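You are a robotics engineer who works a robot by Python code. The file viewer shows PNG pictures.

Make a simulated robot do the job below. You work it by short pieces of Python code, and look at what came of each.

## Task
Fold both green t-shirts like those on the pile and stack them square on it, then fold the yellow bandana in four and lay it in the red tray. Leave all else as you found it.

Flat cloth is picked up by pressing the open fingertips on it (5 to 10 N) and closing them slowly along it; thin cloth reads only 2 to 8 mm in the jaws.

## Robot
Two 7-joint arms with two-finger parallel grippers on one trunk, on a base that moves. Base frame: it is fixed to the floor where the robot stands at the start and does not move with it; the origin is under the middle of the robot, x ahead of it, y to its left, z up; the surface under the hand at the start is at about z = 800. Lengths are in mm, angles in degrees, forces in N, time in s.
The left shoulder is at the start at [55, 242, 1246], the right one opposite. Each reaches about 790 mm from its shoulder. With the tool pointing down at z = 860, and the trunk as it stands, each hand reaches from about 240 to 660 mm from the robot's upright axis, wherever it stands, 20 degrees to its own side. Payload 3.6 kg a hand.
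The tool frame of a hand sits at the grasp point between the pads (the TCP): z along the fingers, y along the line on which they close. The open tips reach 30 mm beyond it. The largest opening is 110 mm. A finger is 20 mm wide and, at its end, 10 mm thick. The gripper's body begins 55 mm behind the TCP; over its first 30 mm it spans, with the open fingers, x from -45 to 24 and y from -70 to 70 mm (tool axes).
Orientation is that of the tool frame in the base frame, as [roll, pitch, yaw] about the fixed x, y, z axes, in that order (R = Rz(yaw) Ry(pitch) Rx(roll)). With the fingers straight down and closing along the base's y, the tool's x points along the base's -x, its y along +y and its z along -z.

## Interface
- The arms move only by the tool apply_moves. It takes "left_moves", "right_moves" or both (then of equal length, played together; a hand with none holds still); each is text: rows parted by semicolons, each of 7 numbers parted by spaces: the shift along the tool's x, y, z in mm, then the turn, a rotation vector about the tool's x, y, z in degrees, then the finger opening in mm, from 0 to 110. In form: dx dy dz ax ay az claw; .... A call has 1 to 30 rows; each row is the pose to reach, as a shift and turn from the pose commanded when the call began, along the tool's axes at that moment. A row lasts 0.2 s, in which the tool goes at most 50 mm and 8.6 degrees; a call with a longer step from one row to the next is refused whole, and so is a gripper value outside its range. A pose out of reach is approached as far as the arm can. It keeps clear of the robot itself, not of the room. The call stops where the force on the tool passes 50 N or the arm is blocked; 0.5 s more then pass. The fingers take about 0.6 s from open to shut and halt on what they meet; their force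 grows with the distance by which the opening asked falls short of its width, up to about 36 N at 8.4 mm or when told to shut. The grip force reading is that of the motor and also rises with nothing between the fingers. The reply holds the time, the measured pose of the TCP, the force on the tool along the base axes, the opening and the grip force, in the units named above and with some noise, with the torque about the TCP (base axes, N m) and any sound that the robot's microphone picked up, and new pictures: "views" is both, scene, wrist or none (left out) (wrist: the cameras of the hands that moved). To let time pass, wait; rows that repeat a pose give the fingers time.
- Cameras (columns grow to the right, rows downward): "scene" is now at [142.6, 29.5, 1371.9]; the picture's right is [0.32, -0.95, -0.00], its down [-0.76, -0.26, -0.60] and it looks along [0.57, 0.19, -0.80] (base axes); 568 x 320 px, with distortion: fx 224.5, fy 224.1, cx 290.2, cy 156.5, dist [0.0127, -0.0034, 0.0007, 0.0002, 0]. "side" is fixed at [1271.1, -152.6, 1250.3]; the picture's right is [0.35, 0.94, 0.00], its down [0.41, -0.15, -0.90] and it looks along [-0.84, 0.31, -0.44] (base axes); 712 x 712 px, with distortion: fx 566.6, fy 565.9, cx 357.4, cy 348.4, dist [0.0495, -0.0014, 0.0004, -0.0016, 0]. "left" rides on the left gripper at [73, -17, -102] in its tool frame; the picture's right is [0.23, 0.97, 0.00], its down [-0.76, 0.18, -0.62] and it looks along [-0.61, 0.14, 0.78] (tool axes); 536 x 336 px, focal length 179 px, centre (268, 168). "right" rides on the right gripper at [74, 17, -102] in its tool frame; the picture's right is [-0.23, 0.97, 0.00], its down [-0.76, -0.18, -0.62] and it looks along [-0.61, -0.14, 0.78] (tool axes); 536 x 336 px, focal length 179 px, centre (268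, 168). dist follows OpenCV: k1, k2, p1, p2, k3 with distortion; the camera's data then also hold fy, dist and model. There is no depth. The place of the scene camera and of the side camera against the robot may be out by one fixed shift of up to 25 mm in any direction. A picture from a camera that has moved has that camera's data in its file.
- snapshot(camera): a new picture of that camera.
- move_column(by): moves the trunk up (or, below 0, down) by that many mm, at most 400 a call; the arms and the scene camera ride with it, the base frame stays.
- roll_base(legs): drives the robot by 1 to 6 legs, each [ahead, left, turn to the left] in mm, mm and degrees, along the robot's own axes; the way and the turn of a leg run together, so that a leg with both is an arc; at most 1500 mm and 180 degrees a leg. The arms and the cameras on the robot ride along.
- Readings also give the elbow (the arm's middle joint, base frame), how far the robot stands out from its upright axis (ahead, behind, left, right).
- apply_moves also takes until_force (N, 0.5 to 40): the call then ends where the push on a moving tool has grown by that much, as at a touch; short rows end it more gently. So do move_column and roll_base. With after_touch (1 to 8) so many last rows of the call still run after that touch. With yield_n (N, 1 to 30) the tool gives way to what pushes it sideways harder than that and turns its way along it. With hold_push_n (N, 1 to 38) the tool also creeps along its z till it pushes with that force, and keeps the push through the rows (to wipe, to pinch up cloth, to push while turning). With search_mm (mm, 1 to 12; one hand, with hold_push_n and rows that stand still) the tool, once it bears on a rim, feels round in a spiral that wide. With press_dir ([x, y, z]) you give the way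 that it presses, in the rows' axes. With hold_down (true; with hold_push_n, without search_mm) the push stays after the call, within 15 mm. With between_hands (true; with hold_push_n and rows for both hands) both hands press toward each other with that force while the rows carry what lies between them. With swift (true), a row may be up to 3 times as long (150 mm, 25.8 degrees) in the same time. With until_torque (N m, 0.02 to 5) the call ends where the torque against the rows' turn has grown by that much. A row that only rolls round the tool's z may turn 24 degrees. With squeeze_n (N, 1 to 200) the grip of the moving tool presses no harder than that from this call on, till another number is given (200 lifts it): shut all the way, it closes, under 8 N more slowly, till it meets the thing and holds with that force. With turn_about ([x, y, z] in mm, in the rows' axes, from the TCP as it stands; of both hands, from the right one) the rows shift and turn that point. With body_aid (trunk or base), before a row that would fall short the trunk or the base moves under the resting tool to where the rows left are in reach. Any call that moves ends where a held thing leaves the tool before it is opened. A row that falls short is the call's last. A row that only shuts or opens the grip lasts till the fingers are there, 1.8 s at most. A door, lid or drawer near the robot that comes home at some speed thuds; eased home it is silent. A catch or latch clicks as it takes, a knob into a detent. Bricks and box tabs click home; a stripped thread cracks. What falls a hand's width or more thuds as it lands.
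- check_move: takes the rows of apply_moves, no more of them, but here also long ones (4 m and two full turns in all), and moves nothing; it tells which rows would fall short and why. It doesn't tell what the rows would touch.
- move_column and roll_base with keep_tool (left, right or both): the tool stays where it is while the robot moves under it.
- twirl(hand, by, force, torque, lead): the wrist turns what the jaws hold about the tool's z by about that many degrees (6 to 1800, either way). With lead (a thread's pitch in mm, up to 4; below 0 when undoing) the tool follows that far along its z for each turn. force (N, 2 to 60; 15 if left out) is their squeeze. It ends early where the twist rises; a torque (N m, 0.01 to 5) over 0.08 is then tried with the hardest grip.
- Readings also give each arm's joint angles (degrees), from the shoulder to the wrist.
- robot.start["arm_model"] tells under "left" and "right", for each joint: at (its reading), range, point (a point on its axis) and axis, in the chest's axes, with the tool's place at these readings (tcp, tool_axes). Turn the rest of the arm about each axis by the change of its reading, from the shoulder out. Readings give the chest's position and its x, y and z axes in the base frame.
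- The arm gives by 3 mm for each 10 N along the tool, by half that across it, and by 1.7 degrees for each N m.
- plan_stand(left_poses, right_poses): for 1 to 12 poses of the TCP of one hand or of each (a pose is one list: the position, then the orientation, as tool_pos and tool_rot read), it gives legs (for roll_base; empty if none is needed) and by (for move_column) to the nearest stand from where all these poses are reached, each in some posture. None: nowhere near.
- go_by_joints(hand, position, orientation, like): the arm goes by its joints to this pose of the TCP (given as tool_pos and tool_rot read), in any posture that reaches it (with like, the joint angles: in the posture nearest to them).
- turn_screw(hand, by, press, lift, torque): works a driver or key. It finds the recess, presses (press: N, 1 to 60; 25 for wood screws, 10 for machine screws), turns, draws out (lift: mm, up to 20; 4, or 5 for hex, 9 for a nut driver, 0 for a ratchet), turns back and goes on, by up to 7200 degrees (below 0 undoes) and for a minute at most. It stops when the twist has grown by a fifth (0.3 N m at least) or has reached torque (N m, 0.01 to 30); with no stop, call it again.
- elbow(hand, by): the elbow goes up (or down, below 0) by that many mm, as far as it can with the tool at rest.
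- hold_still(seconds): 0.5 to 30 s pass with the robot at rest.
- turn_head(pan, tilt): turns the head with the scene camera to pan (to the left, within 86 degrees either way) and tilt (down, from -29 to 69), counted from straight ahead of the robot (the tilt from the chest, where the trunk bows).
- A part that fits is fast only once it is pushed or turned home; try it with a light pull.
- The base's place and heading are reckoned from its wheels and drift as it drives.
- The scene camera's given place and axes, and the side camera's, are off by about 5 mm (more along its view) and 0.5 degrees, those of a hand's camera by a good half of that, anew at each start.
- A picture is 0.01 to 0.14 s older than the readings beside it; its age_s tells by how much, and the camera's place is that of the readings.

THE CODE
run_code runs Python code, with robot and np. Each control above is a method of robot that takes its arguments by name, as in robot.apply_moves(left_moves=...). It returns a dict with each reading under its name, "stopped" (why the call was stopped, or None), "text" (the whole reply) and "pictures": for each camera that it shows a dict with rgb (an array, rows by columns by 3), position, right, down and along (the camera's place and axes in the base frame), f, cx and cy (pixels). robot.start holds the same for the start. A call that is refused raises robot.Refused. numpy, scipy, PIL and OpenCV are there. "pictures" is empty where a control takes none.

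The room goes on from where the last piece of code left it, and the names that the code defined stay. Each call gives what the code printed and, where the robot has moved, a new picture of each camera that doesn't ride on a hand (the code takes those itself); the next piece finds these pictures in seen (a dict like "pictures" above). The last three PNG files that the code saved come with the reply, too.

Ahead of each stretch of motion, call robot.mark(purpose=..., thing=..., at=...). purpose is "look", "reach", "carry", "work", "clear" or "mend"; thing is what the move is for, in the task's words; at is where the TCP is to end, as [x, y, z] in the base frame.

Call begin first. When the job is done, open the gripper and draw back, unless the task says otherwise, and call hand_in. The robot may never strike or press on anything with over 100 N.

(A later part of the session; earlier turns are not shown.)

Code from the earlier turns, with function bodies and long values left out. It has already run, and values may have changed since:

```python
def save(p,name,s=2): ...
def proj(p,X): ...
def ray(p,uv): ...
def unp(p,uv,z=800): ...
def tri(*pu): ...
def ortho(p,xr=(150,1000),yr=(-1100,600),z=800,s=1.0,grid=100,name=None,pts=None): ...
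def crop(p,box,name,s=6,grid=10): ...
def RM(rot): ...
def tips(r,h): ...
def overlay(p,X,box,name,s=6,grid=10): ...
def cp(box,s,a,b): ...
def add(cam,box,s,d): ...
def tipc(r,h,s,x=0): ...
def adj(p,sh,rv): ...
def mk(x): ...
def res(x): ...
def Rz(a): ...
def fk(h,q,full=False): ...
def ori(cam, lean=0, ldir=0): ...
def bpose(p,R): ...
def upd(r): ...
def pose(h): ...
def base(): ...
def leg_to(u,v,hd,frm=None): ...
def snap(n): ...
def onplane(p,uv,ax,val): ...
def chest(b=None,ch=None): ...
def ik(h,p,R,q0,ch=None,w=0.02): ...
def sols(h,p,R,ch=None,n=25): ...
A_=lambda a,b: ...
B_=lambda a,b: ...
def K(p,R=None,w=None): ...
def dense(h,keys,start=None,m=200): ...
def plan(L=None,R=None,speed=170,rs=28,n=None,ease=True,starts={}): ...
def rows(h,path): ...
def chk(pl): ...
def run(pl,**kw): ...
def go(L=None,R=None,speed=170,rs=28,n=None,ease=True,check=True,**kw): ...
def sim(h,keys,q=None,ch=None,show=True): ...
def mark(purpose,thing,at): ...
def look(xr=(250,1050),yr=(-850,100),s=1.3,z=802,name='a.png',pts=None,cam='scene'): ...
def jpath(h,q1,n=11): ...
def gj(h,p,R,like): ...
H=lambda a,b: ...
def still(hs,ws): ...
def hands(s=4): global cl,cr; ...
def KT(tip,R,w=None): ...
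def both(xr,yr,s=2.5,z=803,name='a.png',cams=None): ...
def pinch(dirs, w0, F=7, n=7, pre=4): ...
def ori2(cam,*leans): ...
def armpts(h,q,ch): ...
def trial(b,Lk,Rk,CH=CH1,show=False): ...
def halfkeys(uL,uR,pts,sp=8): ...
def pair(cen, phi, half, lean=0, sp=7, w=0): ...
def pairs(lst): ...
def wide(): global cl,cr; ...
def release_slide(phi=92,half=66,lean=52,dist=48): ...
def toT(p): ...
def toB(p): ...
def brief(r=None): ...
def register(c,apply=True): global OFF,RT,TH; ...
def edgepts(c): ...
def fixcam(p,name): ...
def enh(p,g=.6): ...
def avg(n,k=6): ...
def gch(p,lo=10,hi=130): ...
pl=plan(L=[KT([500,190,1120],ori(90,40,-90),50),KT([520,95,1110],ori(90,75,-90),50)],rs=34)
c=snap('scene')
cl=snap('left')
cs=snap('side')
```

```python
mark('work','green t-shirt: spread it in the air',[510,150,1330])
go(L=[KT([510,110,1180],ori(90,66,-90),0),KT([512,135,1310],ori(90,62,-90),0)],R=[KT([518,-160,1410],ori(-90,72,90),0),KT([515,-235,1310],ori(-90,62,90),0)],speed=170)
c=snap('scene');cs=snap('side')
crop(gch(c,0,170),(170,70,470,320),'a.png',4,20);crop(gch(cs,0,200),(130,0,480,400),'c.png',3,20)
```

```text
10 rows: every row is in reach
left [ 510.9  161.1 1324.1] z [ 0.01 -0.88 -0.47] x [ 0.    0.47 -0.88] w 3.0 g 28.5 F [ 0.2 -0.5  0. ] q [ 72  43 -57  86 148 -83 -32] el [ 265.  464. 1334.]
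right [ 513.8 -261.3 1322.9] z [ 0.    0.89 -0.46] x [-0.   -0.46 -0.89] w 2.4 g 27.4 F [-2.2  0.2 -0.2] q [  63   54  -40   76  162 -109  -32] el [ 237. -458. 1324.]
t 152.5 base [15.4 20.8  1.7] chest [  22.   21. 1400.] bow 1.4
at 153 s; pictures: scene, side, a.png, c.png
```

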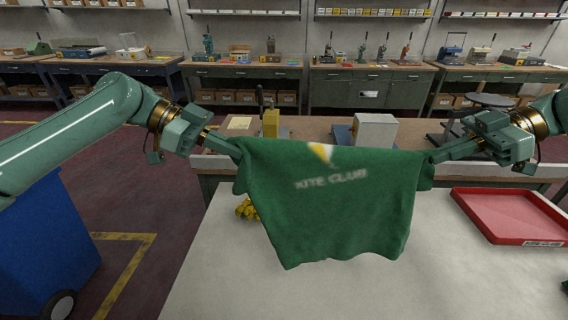

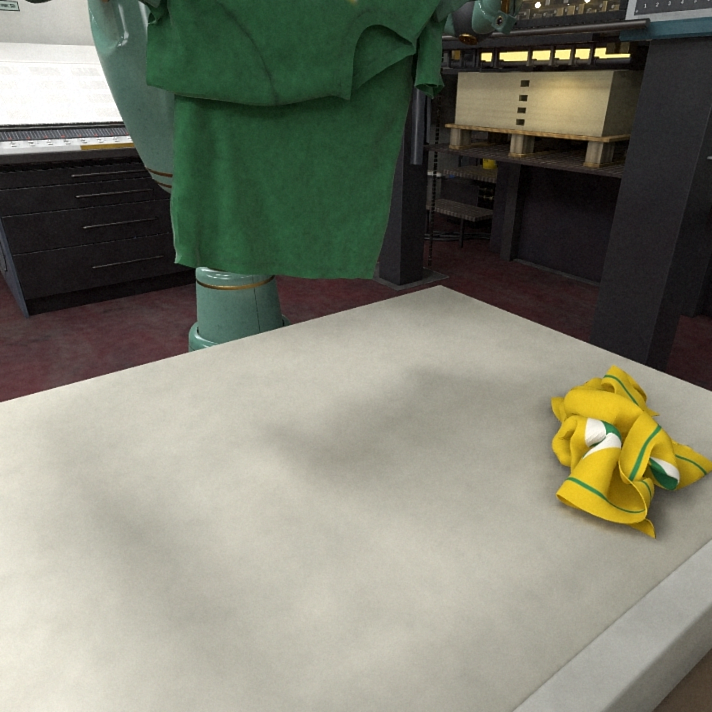

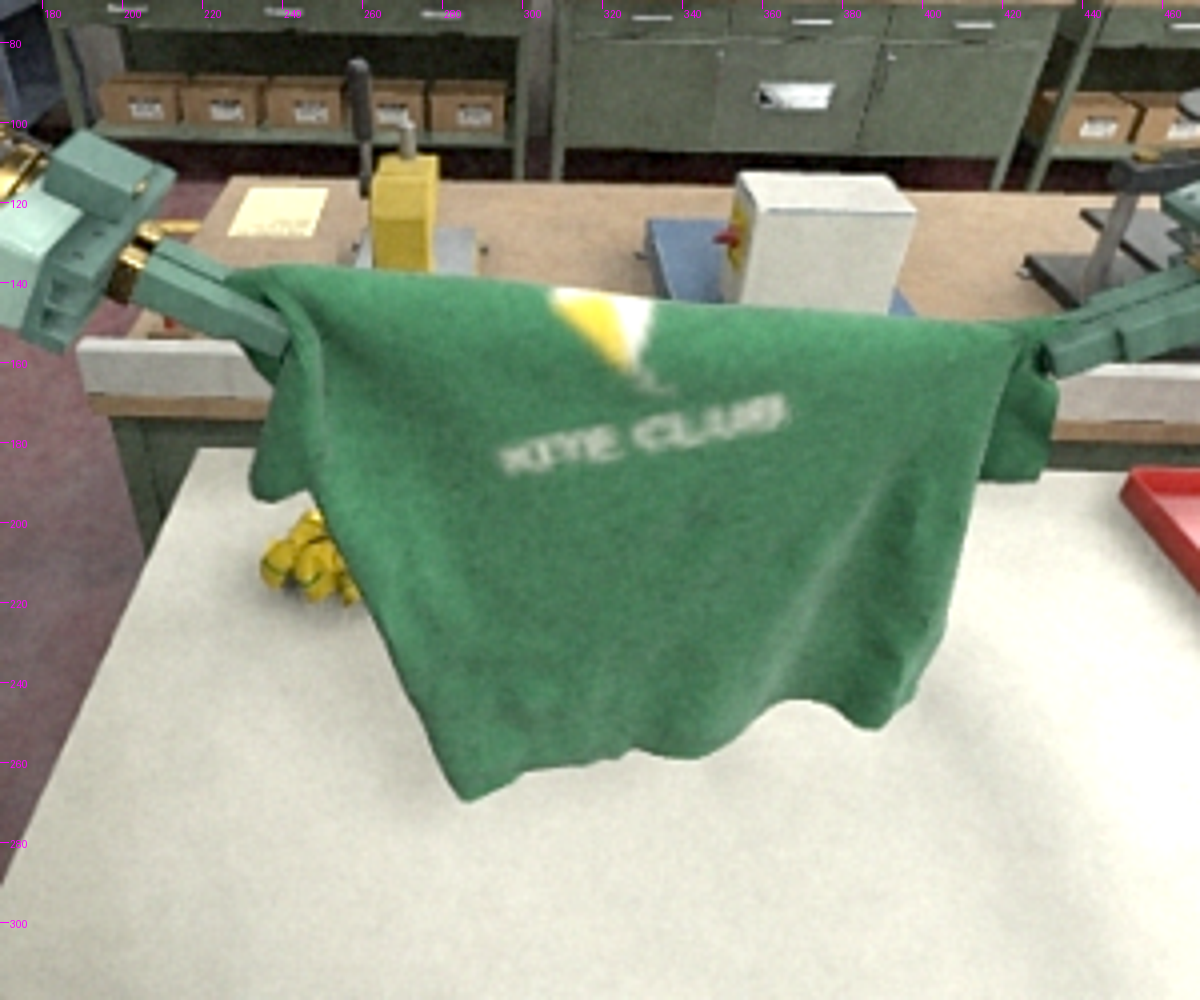

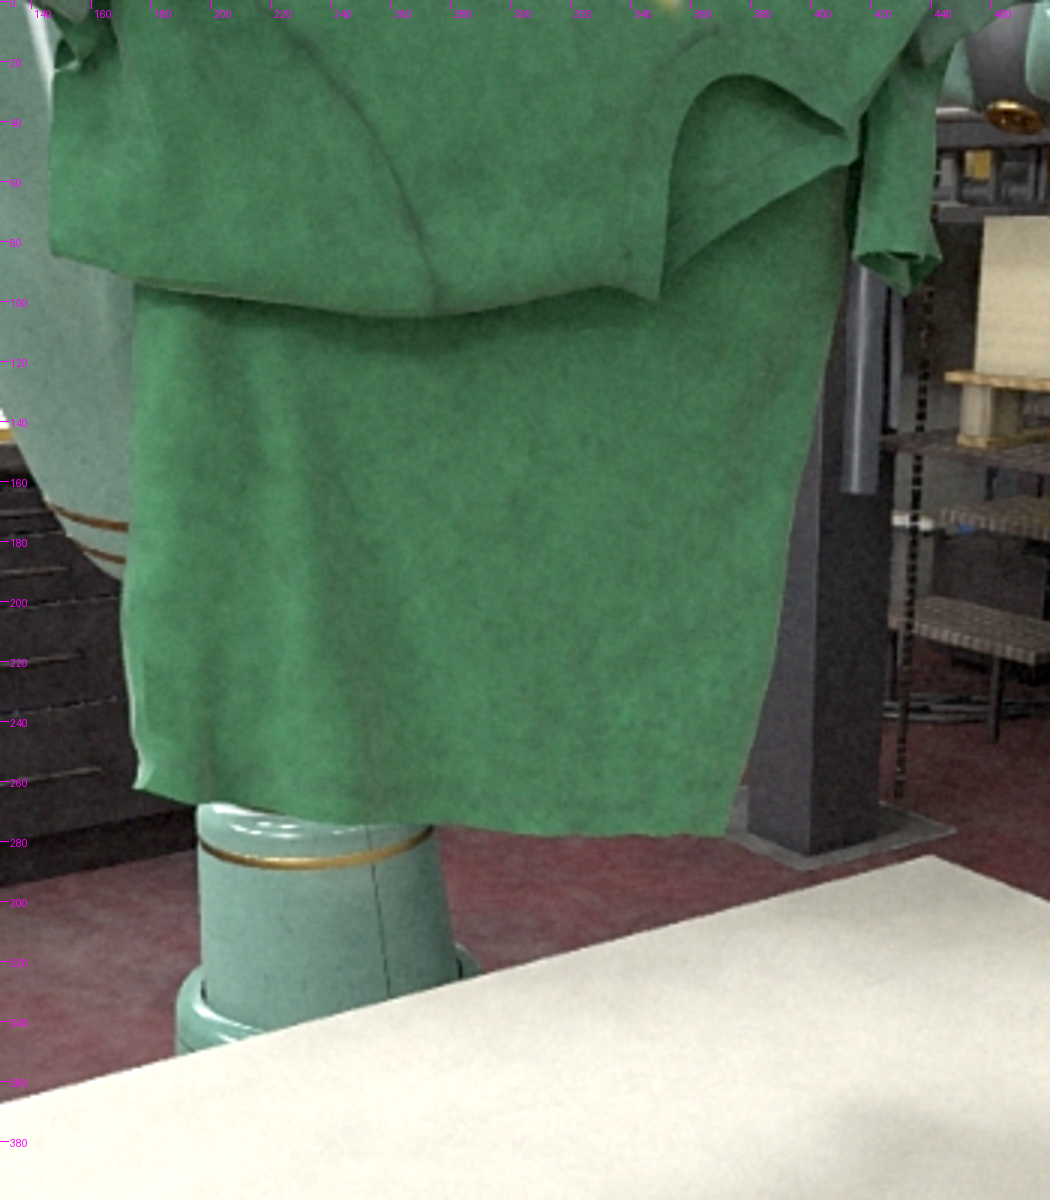

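```python
mark('work','green t-shirt: change the right hand to the shoulder',[515,-230,1080])
go(L=[KT([512,90,1370],ori(90,66,-90),0),KT([512,30,1400],ori(90,70,-90),0)],R=[KT([515,-185,1160],ori(-90,66,90),0),KT([515,-80,1070],ori(-90,70,90),0)],speed=170)
p,R=pose('right')
pl=plan(R=[KT([515,-130,1075],R,50),KT([515,-215,1090],R,54)],speed=150)
pl['right']=[(p,R,25),(p,R,45)]+[(a,b,max(w,45)) for a,b,w in pl['right']]
if chk(pl): run(pl)
r=upd(robot.hold_still(seconds=1.0))
c=snap('scene');cs=snap('side');cr=snap('right')
crop(gch(c,0,170),(220,70,420,320),'a.png',4,10);crop(gch(cs,0,200),(230,0,460,400),'c.png',3,20);save(gch(cr,0,170),'b.png',2.6)
```

```text
10 rows: every row is in reach
left [ 511.5   58.1 1409.7] z [-0.   -0.94 -0.35] x [-0.    0.35 -0.94] w 3.0 g 28.6 F [ 0.2  0.1 -0.7] q [ 80  31 -58  85 144 -73 -25] el [ 309.  408. 1361.]
right [ 514.5 -108.4 1080.6] z [-0.    0.94 -0.35] x [ 0.   -0.35 -0.94] w 2.4 g 27.0 F [-2.6 -0.8  0.1] q [ 38  31 -39  66 139 -84 -64] el [ 237. -358. 1192.]
t 156.5 base [15.4 20.7  1.7] chest [  22.   21. 1400.] bow 1.4
8 rows: every row is in reach
left [ 511.5   58.5 1409.4] z [-0.   -0.94 -0.35] x [-0.    0.35 -0.94] w 3.0 g 29.3 F [ 0.3 -0.1 -0.3] q [ 80  31 -58  85 144 -73 -25] el [ 308.  410. 1360.]
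right [ 515.4 -243.3 1099.4] z [-0.    0.94 -0.35] x [ 0.   -0.35 -0.94] w 53.5 g 0.1 F [-3.  -0.6  0.7] q [  40   38  -30   55  152 -107  -62] el [ 231. -398. 1217.]
t 159.3 base [15.4 20.8  1.7] chest [  22.   21. 1399.] bow 1.4
at 161 s; pictures: scene, side, a.png, c.png, b.png
```

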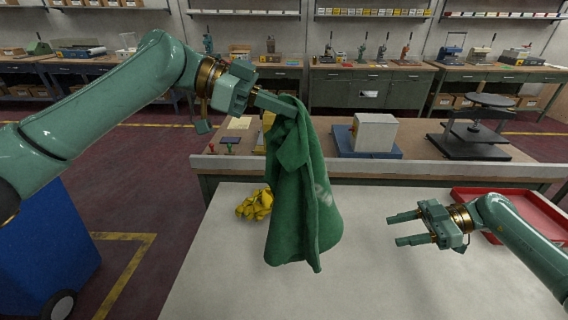

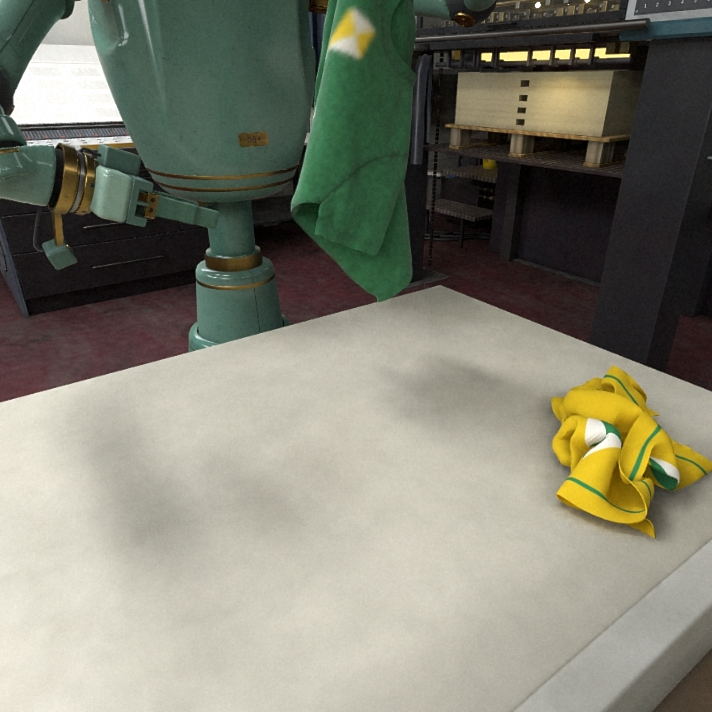

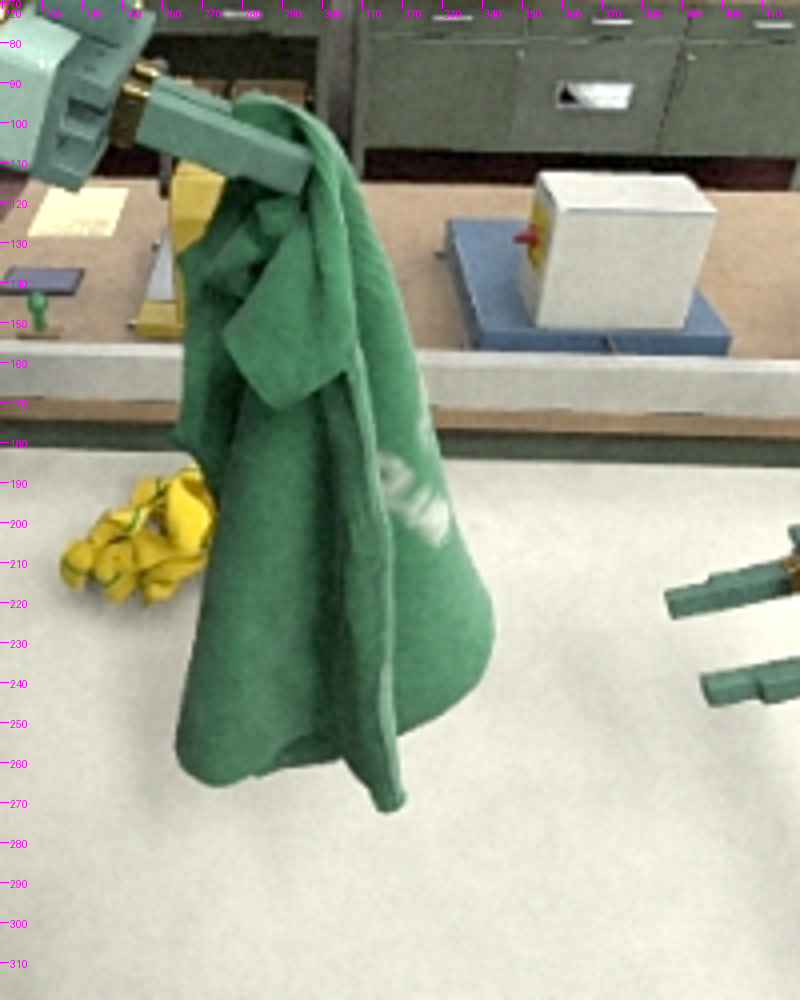

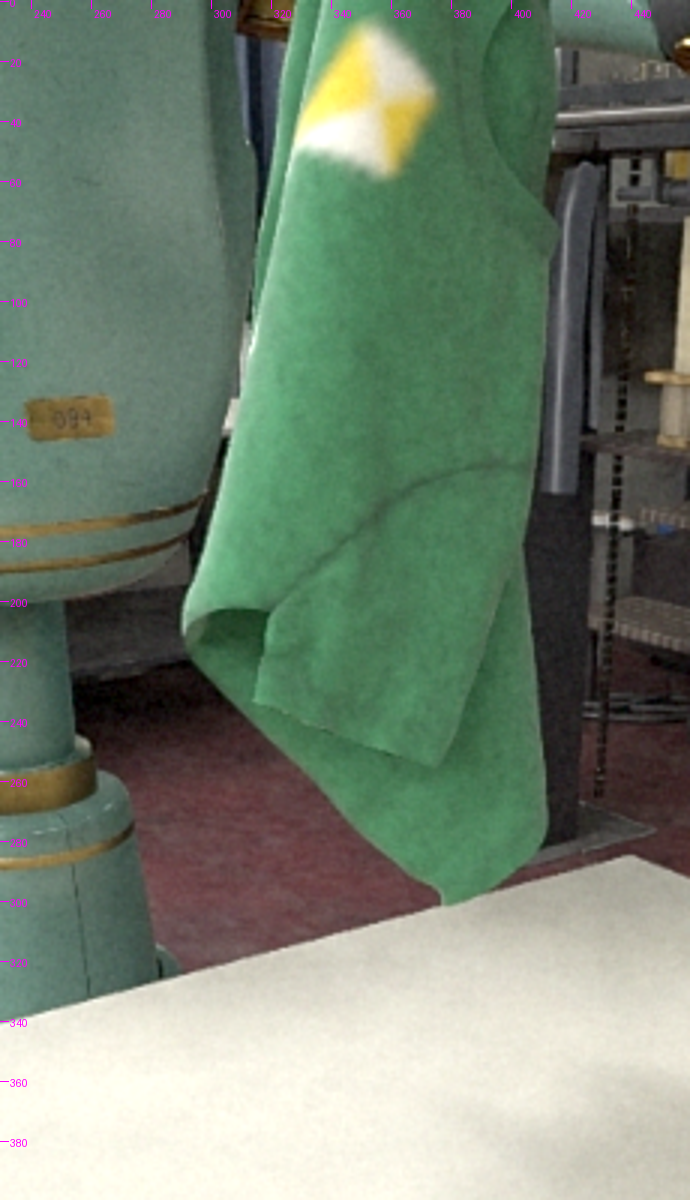

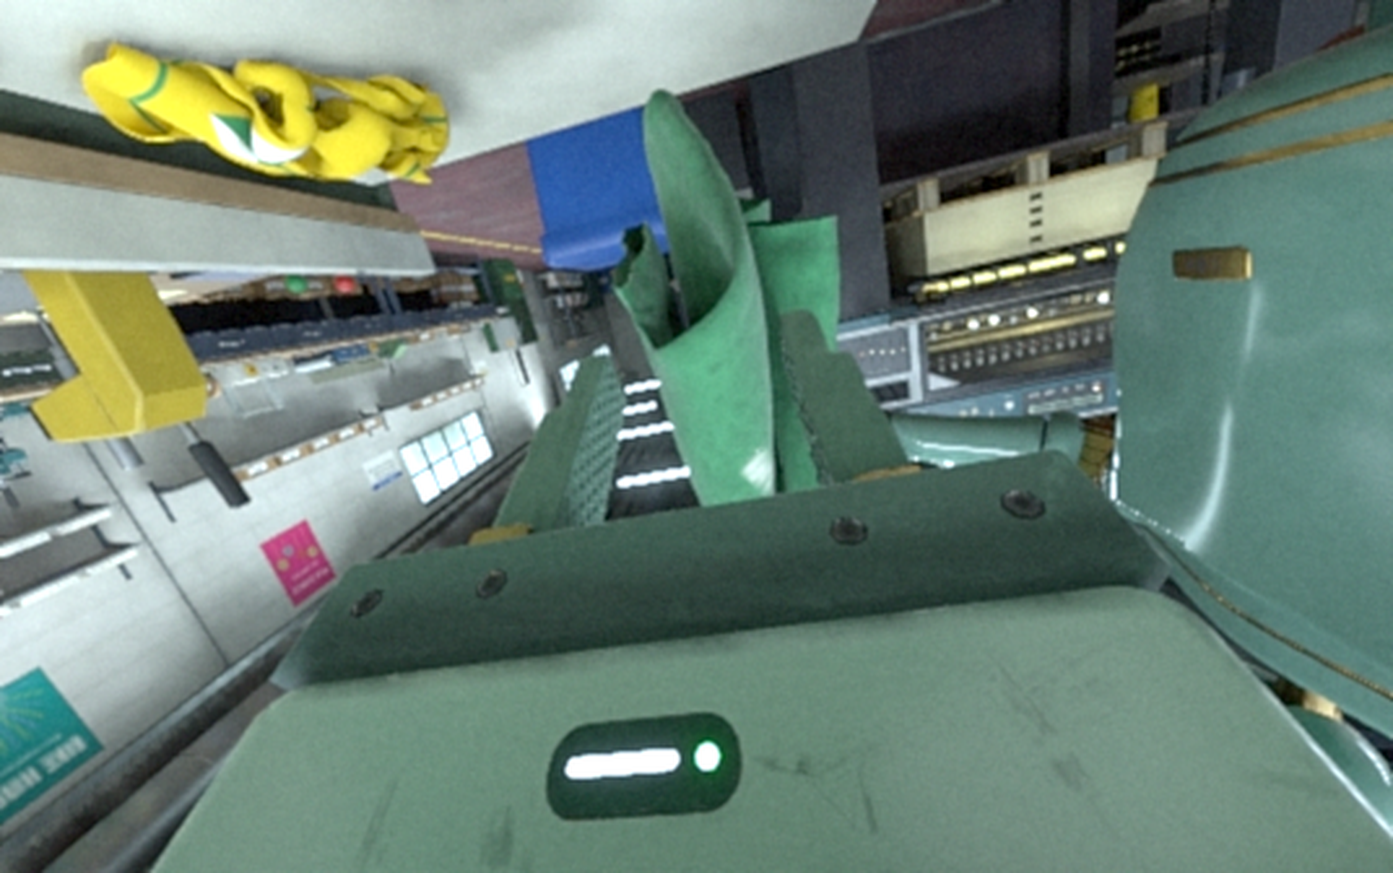

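```python
kk=[KT([505,60,1365],ori(90,35,-90),0),KT([500,90,1335],ori(80,-8,-100),0)]
sim('left',kk)
go(L=kk,rs=34)
r=upd(robot.hold_still(seconds=1.0))
c=snap('scene');cs=snap('side');cr=snap('right')
crop(gch(c,0,170),(190,70,390,320),'a.png',4,10);crop(gch(cs,0,200),(260,0,490,400),'c.png',3,20);save(gch(cr,0,170),'b.png',2.6)
```

```text
left [ 505.   77. 1390.] [100  26 -75  79 144 -97  -6] err 0.0 0.0 el [ 319.  385. 1448.]
left [ 499.   86. 1365.] [ 114    9  -97   70  151 -125    2] err 0.0 0.0 el [ 323.  290. 1518.]
13 rows: every row is in reach
left [ 498.9   85.6 1364.9] z [ 0.03  0.14 -0.99] x [0.17 0.98 0.14] w 3.0 g 28.8 F [ 0.3 -0.3 -0.9] q [ 114    9  -96   70  151 -126    3] el [ 323.  292. 1517.]
right [ 514.9 -243.6 1099.8] z [-0.    0.94 -0.35] x [ 0.   -0.35 -0.94] w 53.5 g 0.1 F [-3.  -0.7  0.6] q [  40   39  -30   55  152 -107  -62] el [ 230. -398. 1217.]
t 163.4 base [15.4 20.8  1.7] chest [  22.   21. 1400.] bow 1.4
at 166 s; pictures: scene, side, a.png, c.png, b.png
```

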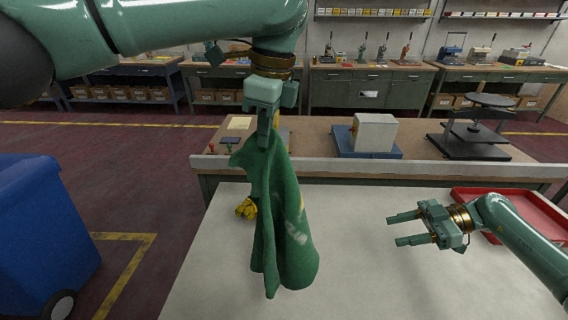

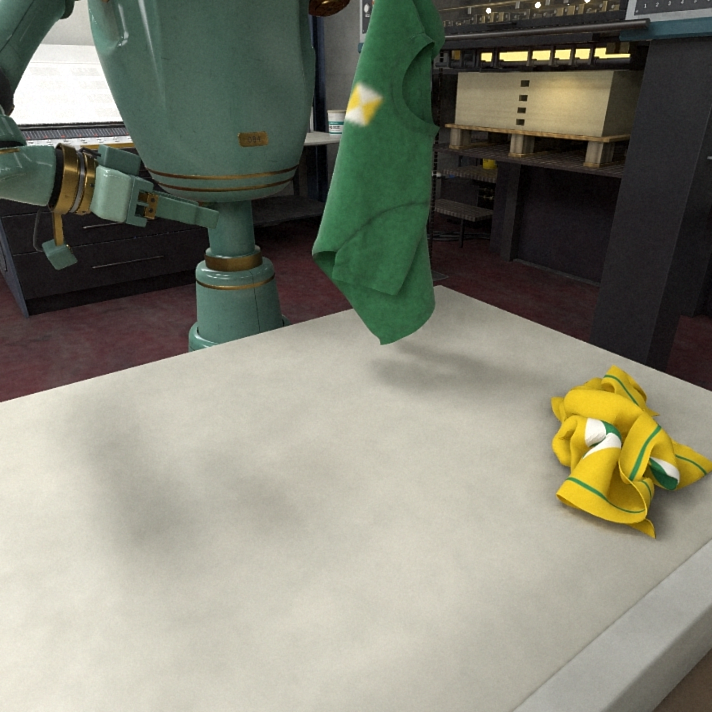

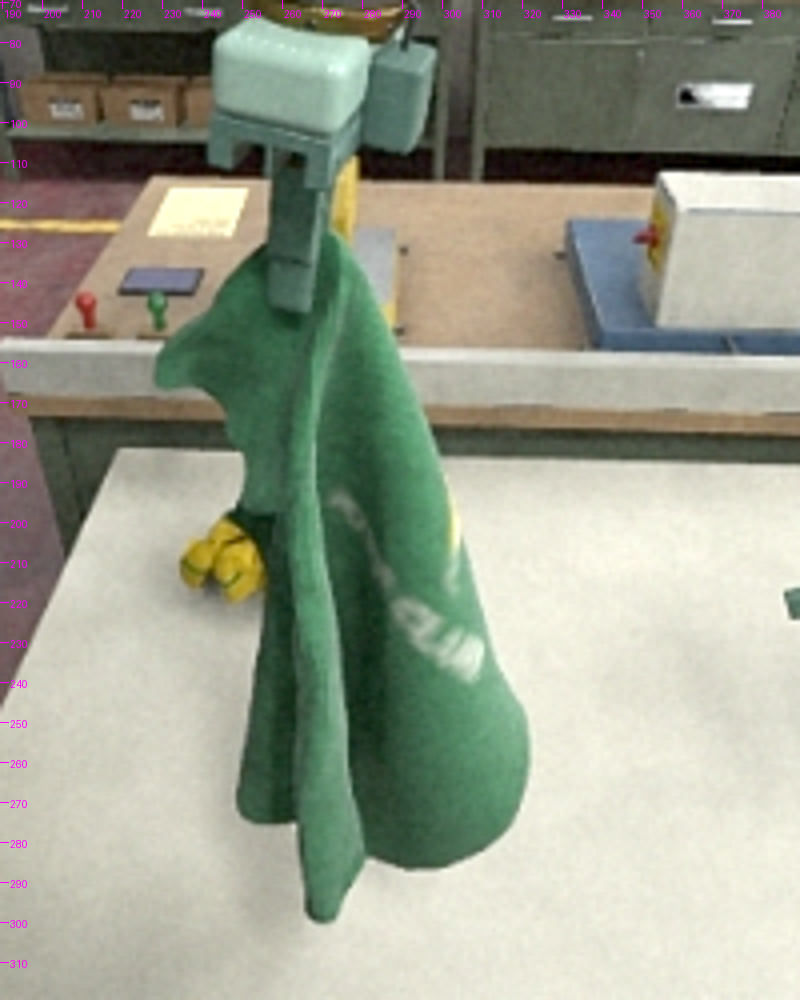

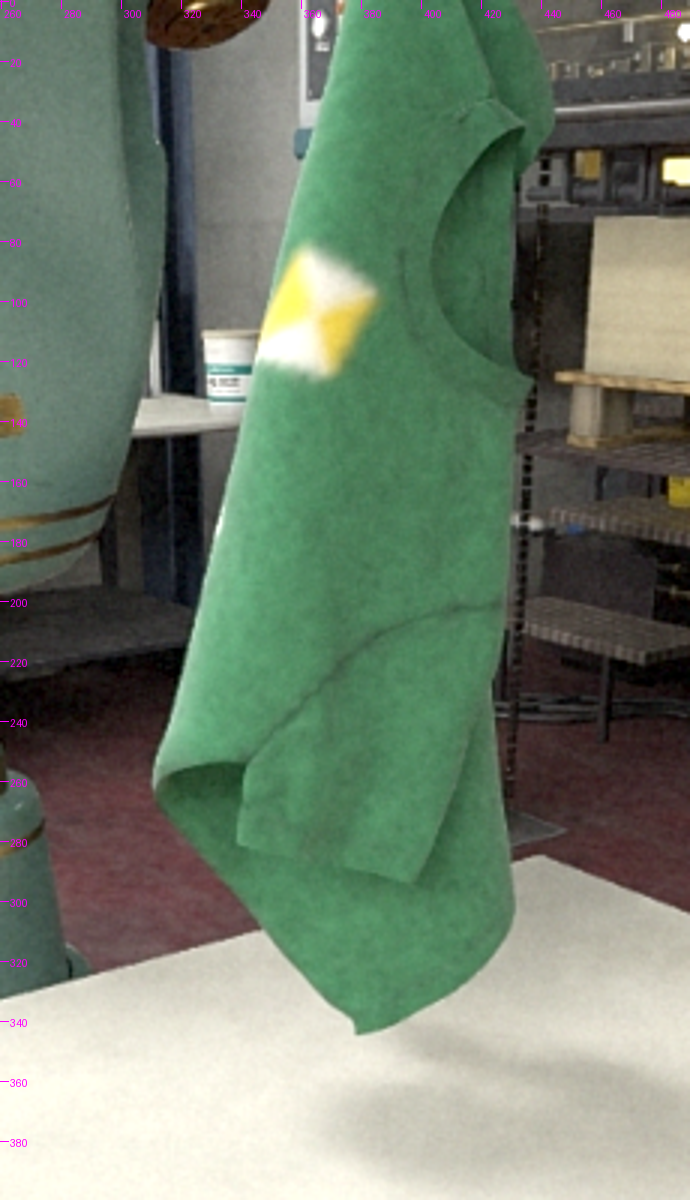

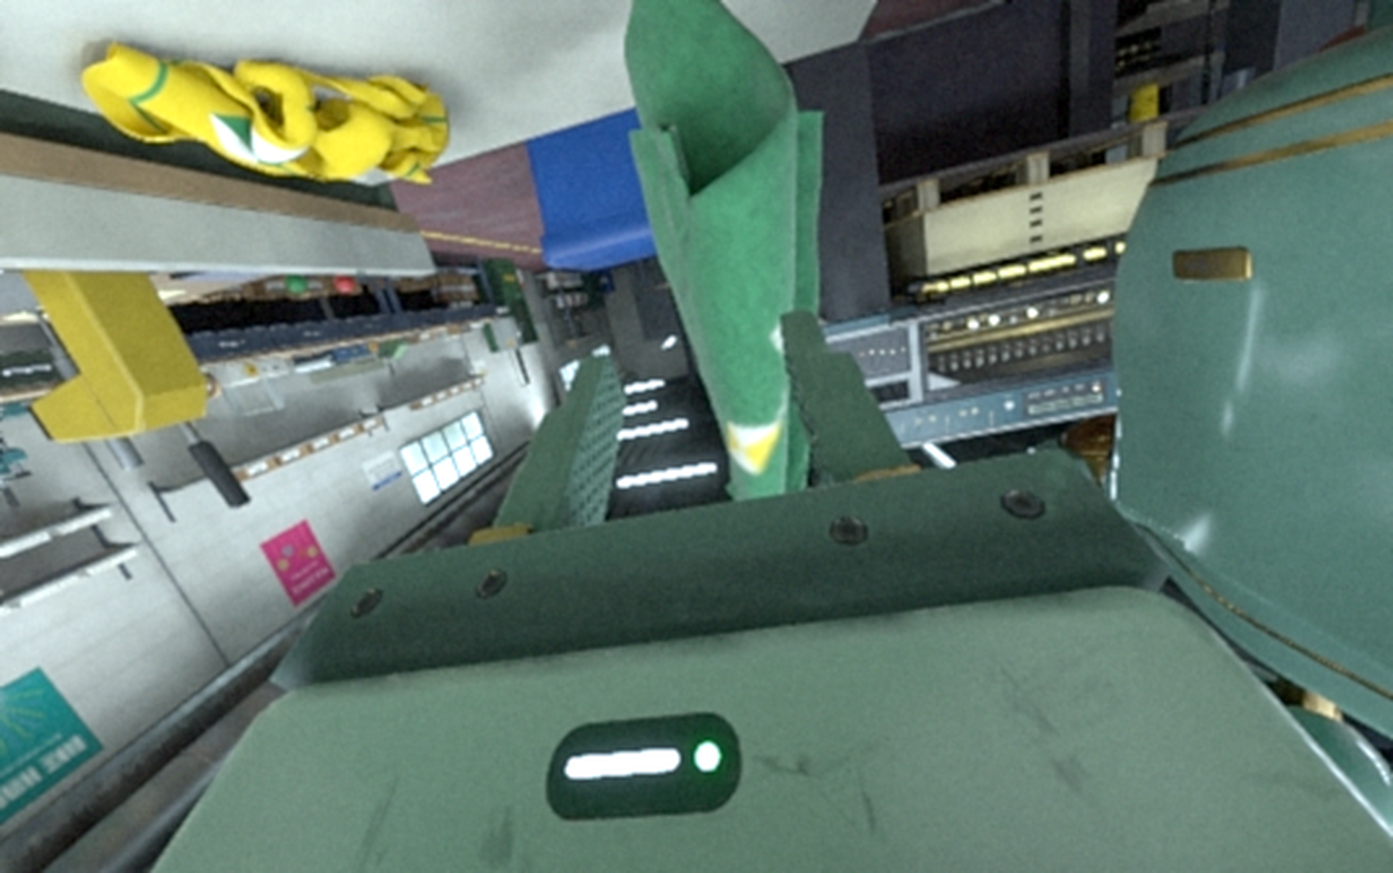

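```python
kk=[KT([490,75,1345],ori(30,-4,-150),0),KT([480,60,1355],ori(-30,0,0),0),KT([470,50,1360],ori(-88,0,0),0)]
sim('left',kk)
go(L=kk,rs=36)
r=upd(robot.hold_still(seconds=2.0))
c=snap('scene');cs=snap('side');cr=snap('right')
crop(gch(c,0,170),(200,70,400,320),'a.png',4,10);crop(gch(cs,0,200),(230,0,460,400),'c.png',3,20);save(gch(cr,0,170),'b.png',2.6)
```

```text
left [ 488.   74. 1375.] [ 105   11  -78   75  147 -136  -35] err 0.0 0.0 el [ 335.  304. 1477.]
left [ 480.   60. 1385.] [  98    6  -65   72  158 -159  -76] err 0.0 0.0 el [ 343.  280. 1446.]
left [ 470.   50. 1390.] [  98    5  -63   73  161 -163 -128] err 0.0 0.0 el [ 344.  274. 1446.]
27 rows: every row is in reach
left [ 470.4   50.1 1390.9] z [-0.  0. -1.] x [ 0.03 -1.   -0.  ] w 3.0 g 28.3 F [-0.1 -0.6 -0.8] q [ 104    8  -73   73  154 -144 -144] el [ 337.  285. 1475.]
right [ 514.9 -243.6 1099.8] z [-0.    0.94 -0.35] x [ 0.   -0.35 -0.94] w 53.5 g 0.1 F [-2.9 -0.6  0.6] q [  40   39  -30   55  152 -107  -62] el [ 230. -399. 1217.]
t 173.9 base [15.4 20.7  1.7] chest [  22.   21. 1399.] bow 1.4
at 176 s; pictures: scene, side, a.png, c.png, b.png
```

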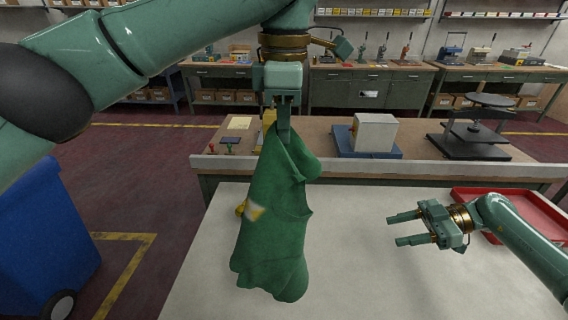

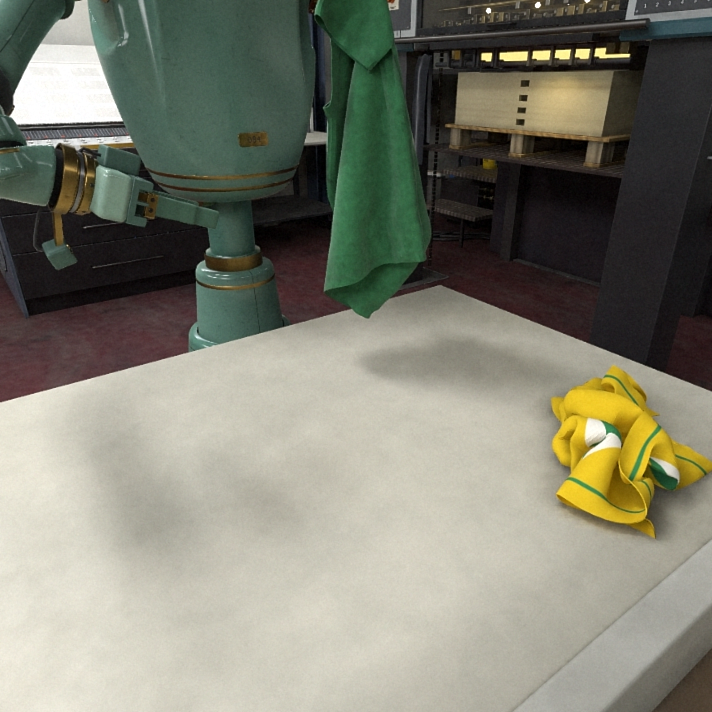

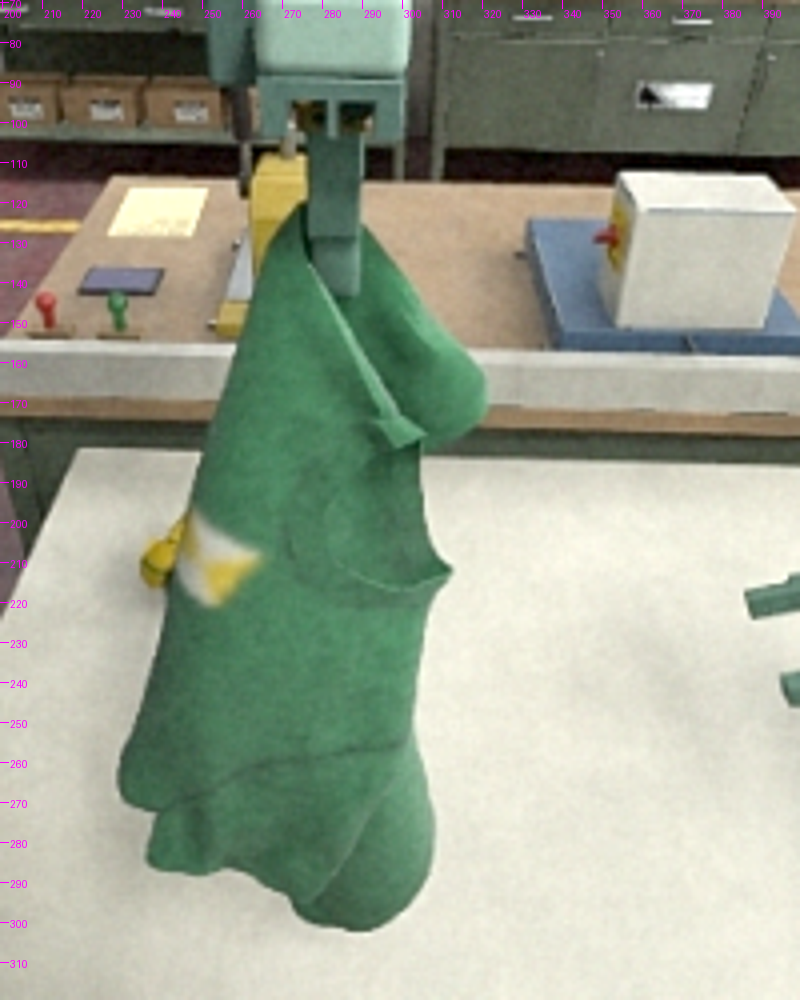

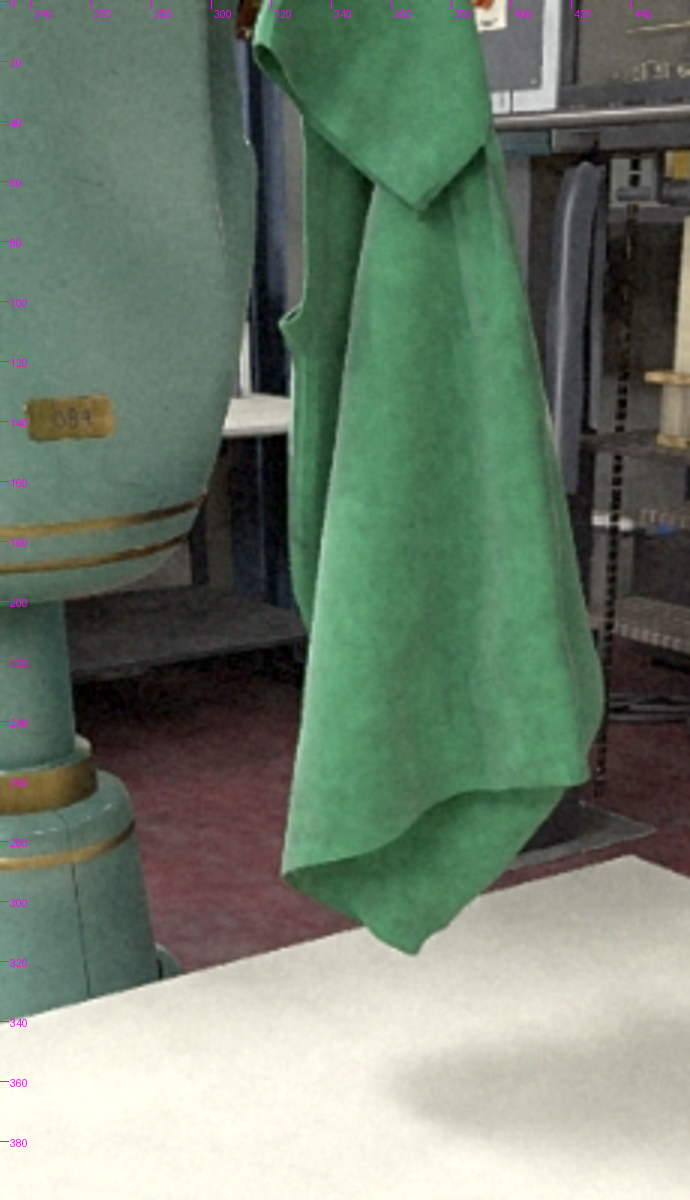

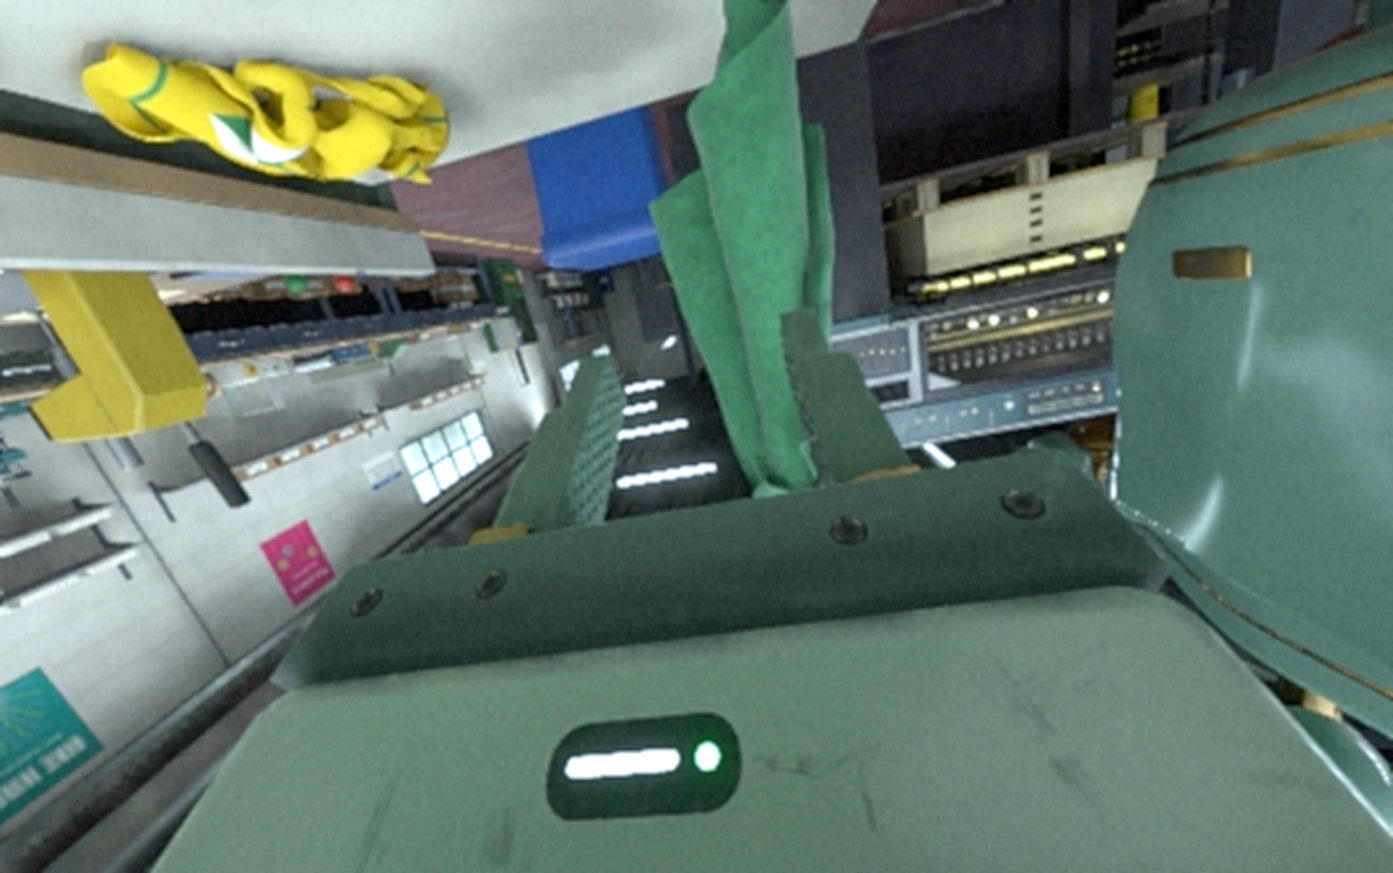

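```python
print('collar',tri((c,(312,212)),(cs,(323,107))))
for row,col in((165,326),(175,326.5),(185,327.5),(195,329)): print('S',row,tri((c,(302,255)),(cs,(col,row))))
print('fold',tri((c,(308,280)),(cs,(324,290))),tri((cr,(265,42)),(cs,(324,290))))
mark('reach','green t-shirt, right shoulder',[432,0,1100])
go(R=[KT([432,-60,1085],ori(-90,72,90),40)],speed=150)
c=snap('scene');cs=snap('side');cr=snap('right')
crop(gch(c,0,170),(250,180,380,310),'a.png',6,10);crop(gch(cs,0,200),(230,80,400,300),'c.png',4,10);crop(gch(cr,0,170),(190,0,350,200),'b.png',5,10)
```

```text
collar (array([ 459.9,  -11.6, 1197.9]), array([1.6, 1.6]))
S 165 (array([ 421.5,   10.1, 1114.1]), array([3.1, 3.1]))
S 175 (array([ 428.8,    8. , 1101.2]), array([1.2, 1.2]))
S 185 (array([ 436.4,    6.2, 1088.1]), array([0.2, 0.2]))
S 195 (array([ 444.3,    4.7, 1075. ]), array([1.4, 1.4]))
fold (array([463.4, -18.5, 933.5]), array([3.3, 3.3])) (array([509. , -49.5, 961.7]), array([8.6, 8.6]))
7 rows: every row is in reach
left [ 470.2   50.1 1390.1] z [-0.  0. -1.] x [ 0.03 -1.   -0.  ] w 3.0 g 28.8 F [ 0.2 -0.3 -0.2] q [ 104    8  -73   73  154 -144 -144] el [ 337.  284. 1474.]
right [ 432.3  -87.7 1094.9] z [ 0.    0.95 -0.31] x [-0.   -0.31 -0.95] w 41.6 g 0.0 F [-3.  -0.6  0.9] q [ 22  35 -30  92 130 -77 -56] el [ 167. -384. 1160.]
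t 178.0 base [15.4 20.7  1.7] chest [  22.   21. 1399.] bow 1.4
at 178 s; pictures: scene, side, a.png, c.png, b.png
```

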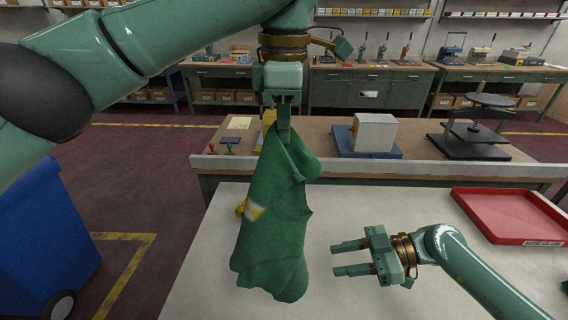

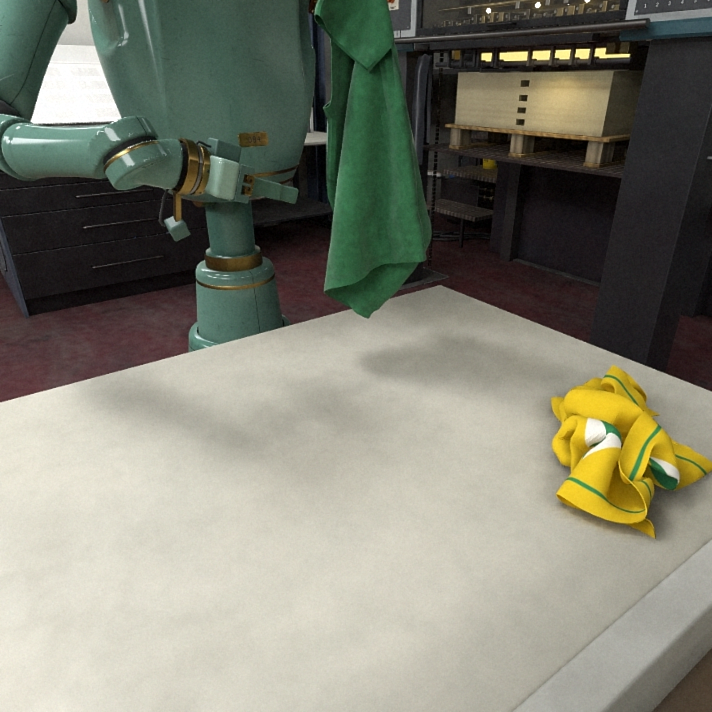

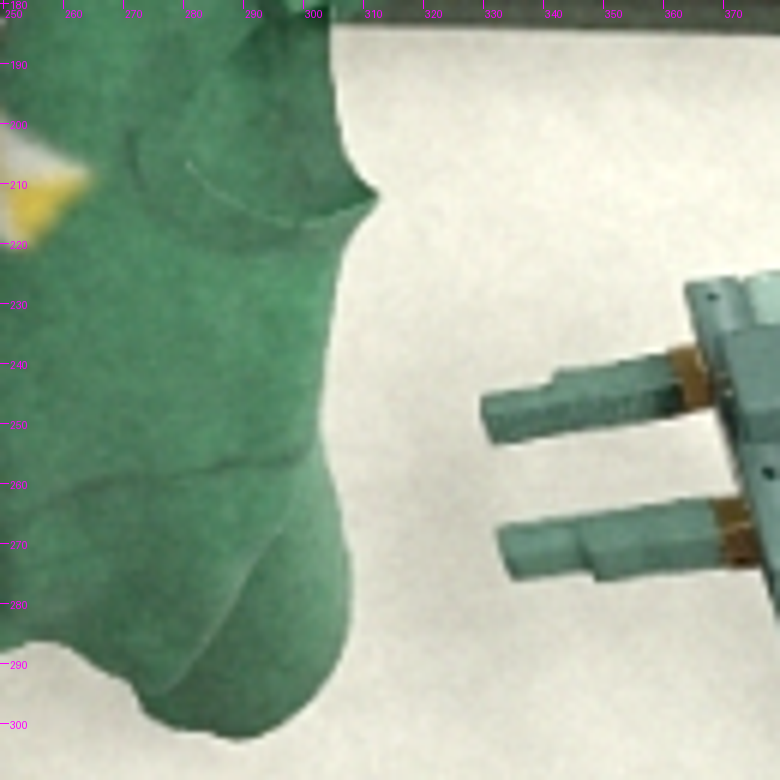

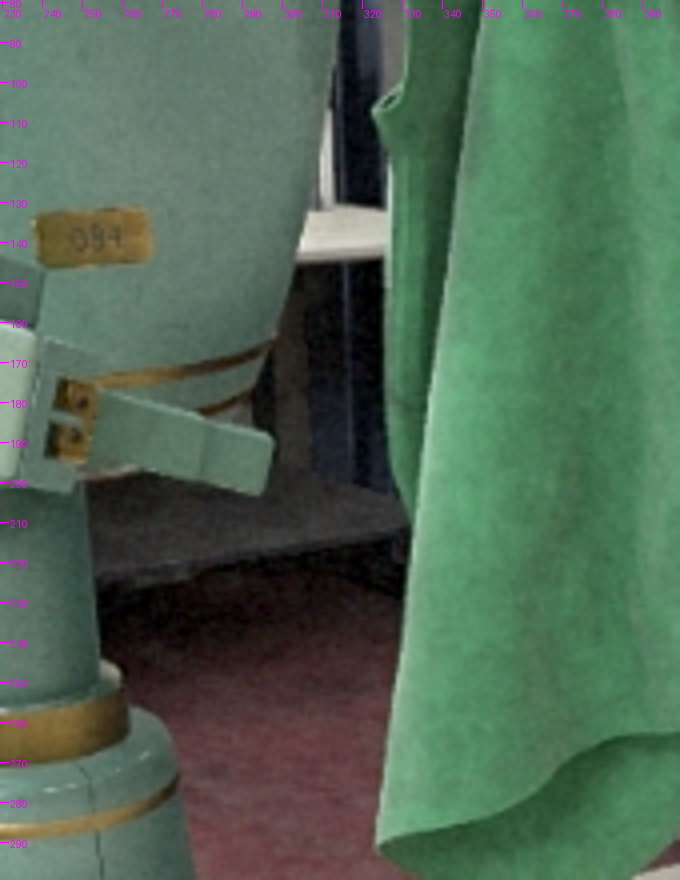

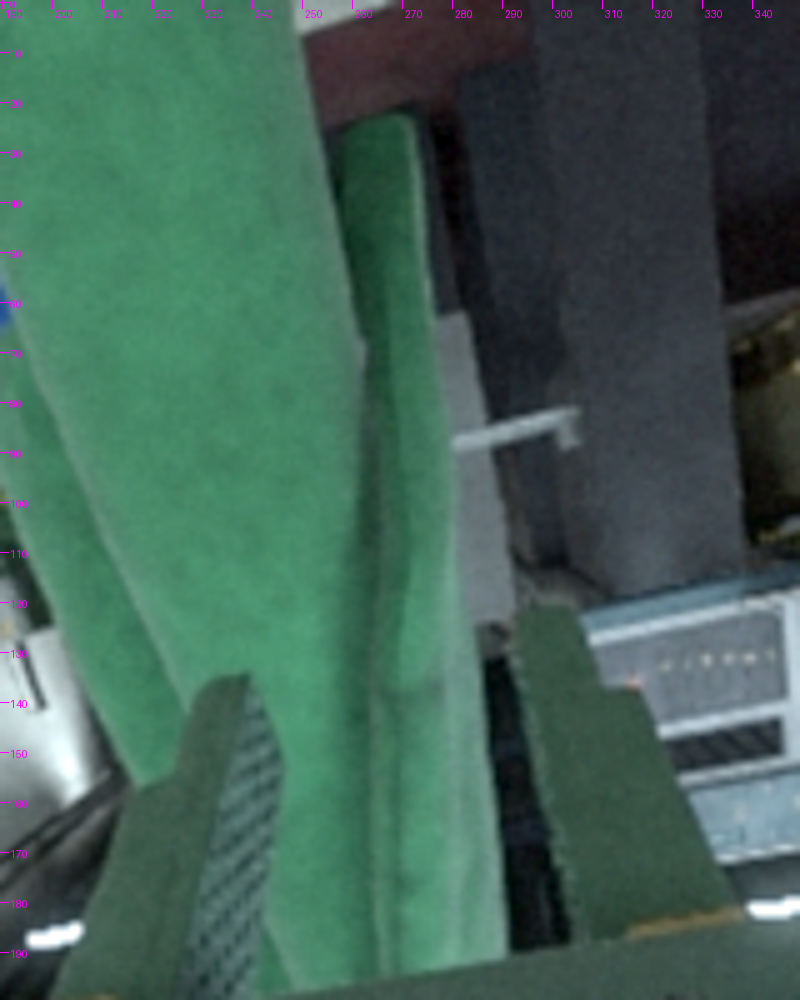

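```python
print(tri((c,(301.5,255)),(cr,(272,137))),tri((c,(301.5,255)),(cr,(272,137)),(cs,(327.5,185))))
for col in(265,279): print([onplane(cr,(col,137),1,v) for v in(5,15,25)])
print(proj(cr,[436,6,1088]))
```

```text
(array([ 433.5,    7.6, 1096.3]), array([2.1, 2.1])) (array([ 435. ,    6.6, 1092.2]), array([1.6, 5. , 4.4]))
[array([ 443.3,    5. , 1095.3]), array([ 444.6,   15. , 1097.1]), array([ 445.9,   25. , 1098.9])]
[array([ 426.8,    5. , 1098.8]), array([ 427.3,   15. , 1100.7]), array([ 427.9,   25. , 1102.7])]
[[269.63 129.65]]
at 178 s; pictures: none, as the robot has not moved
```

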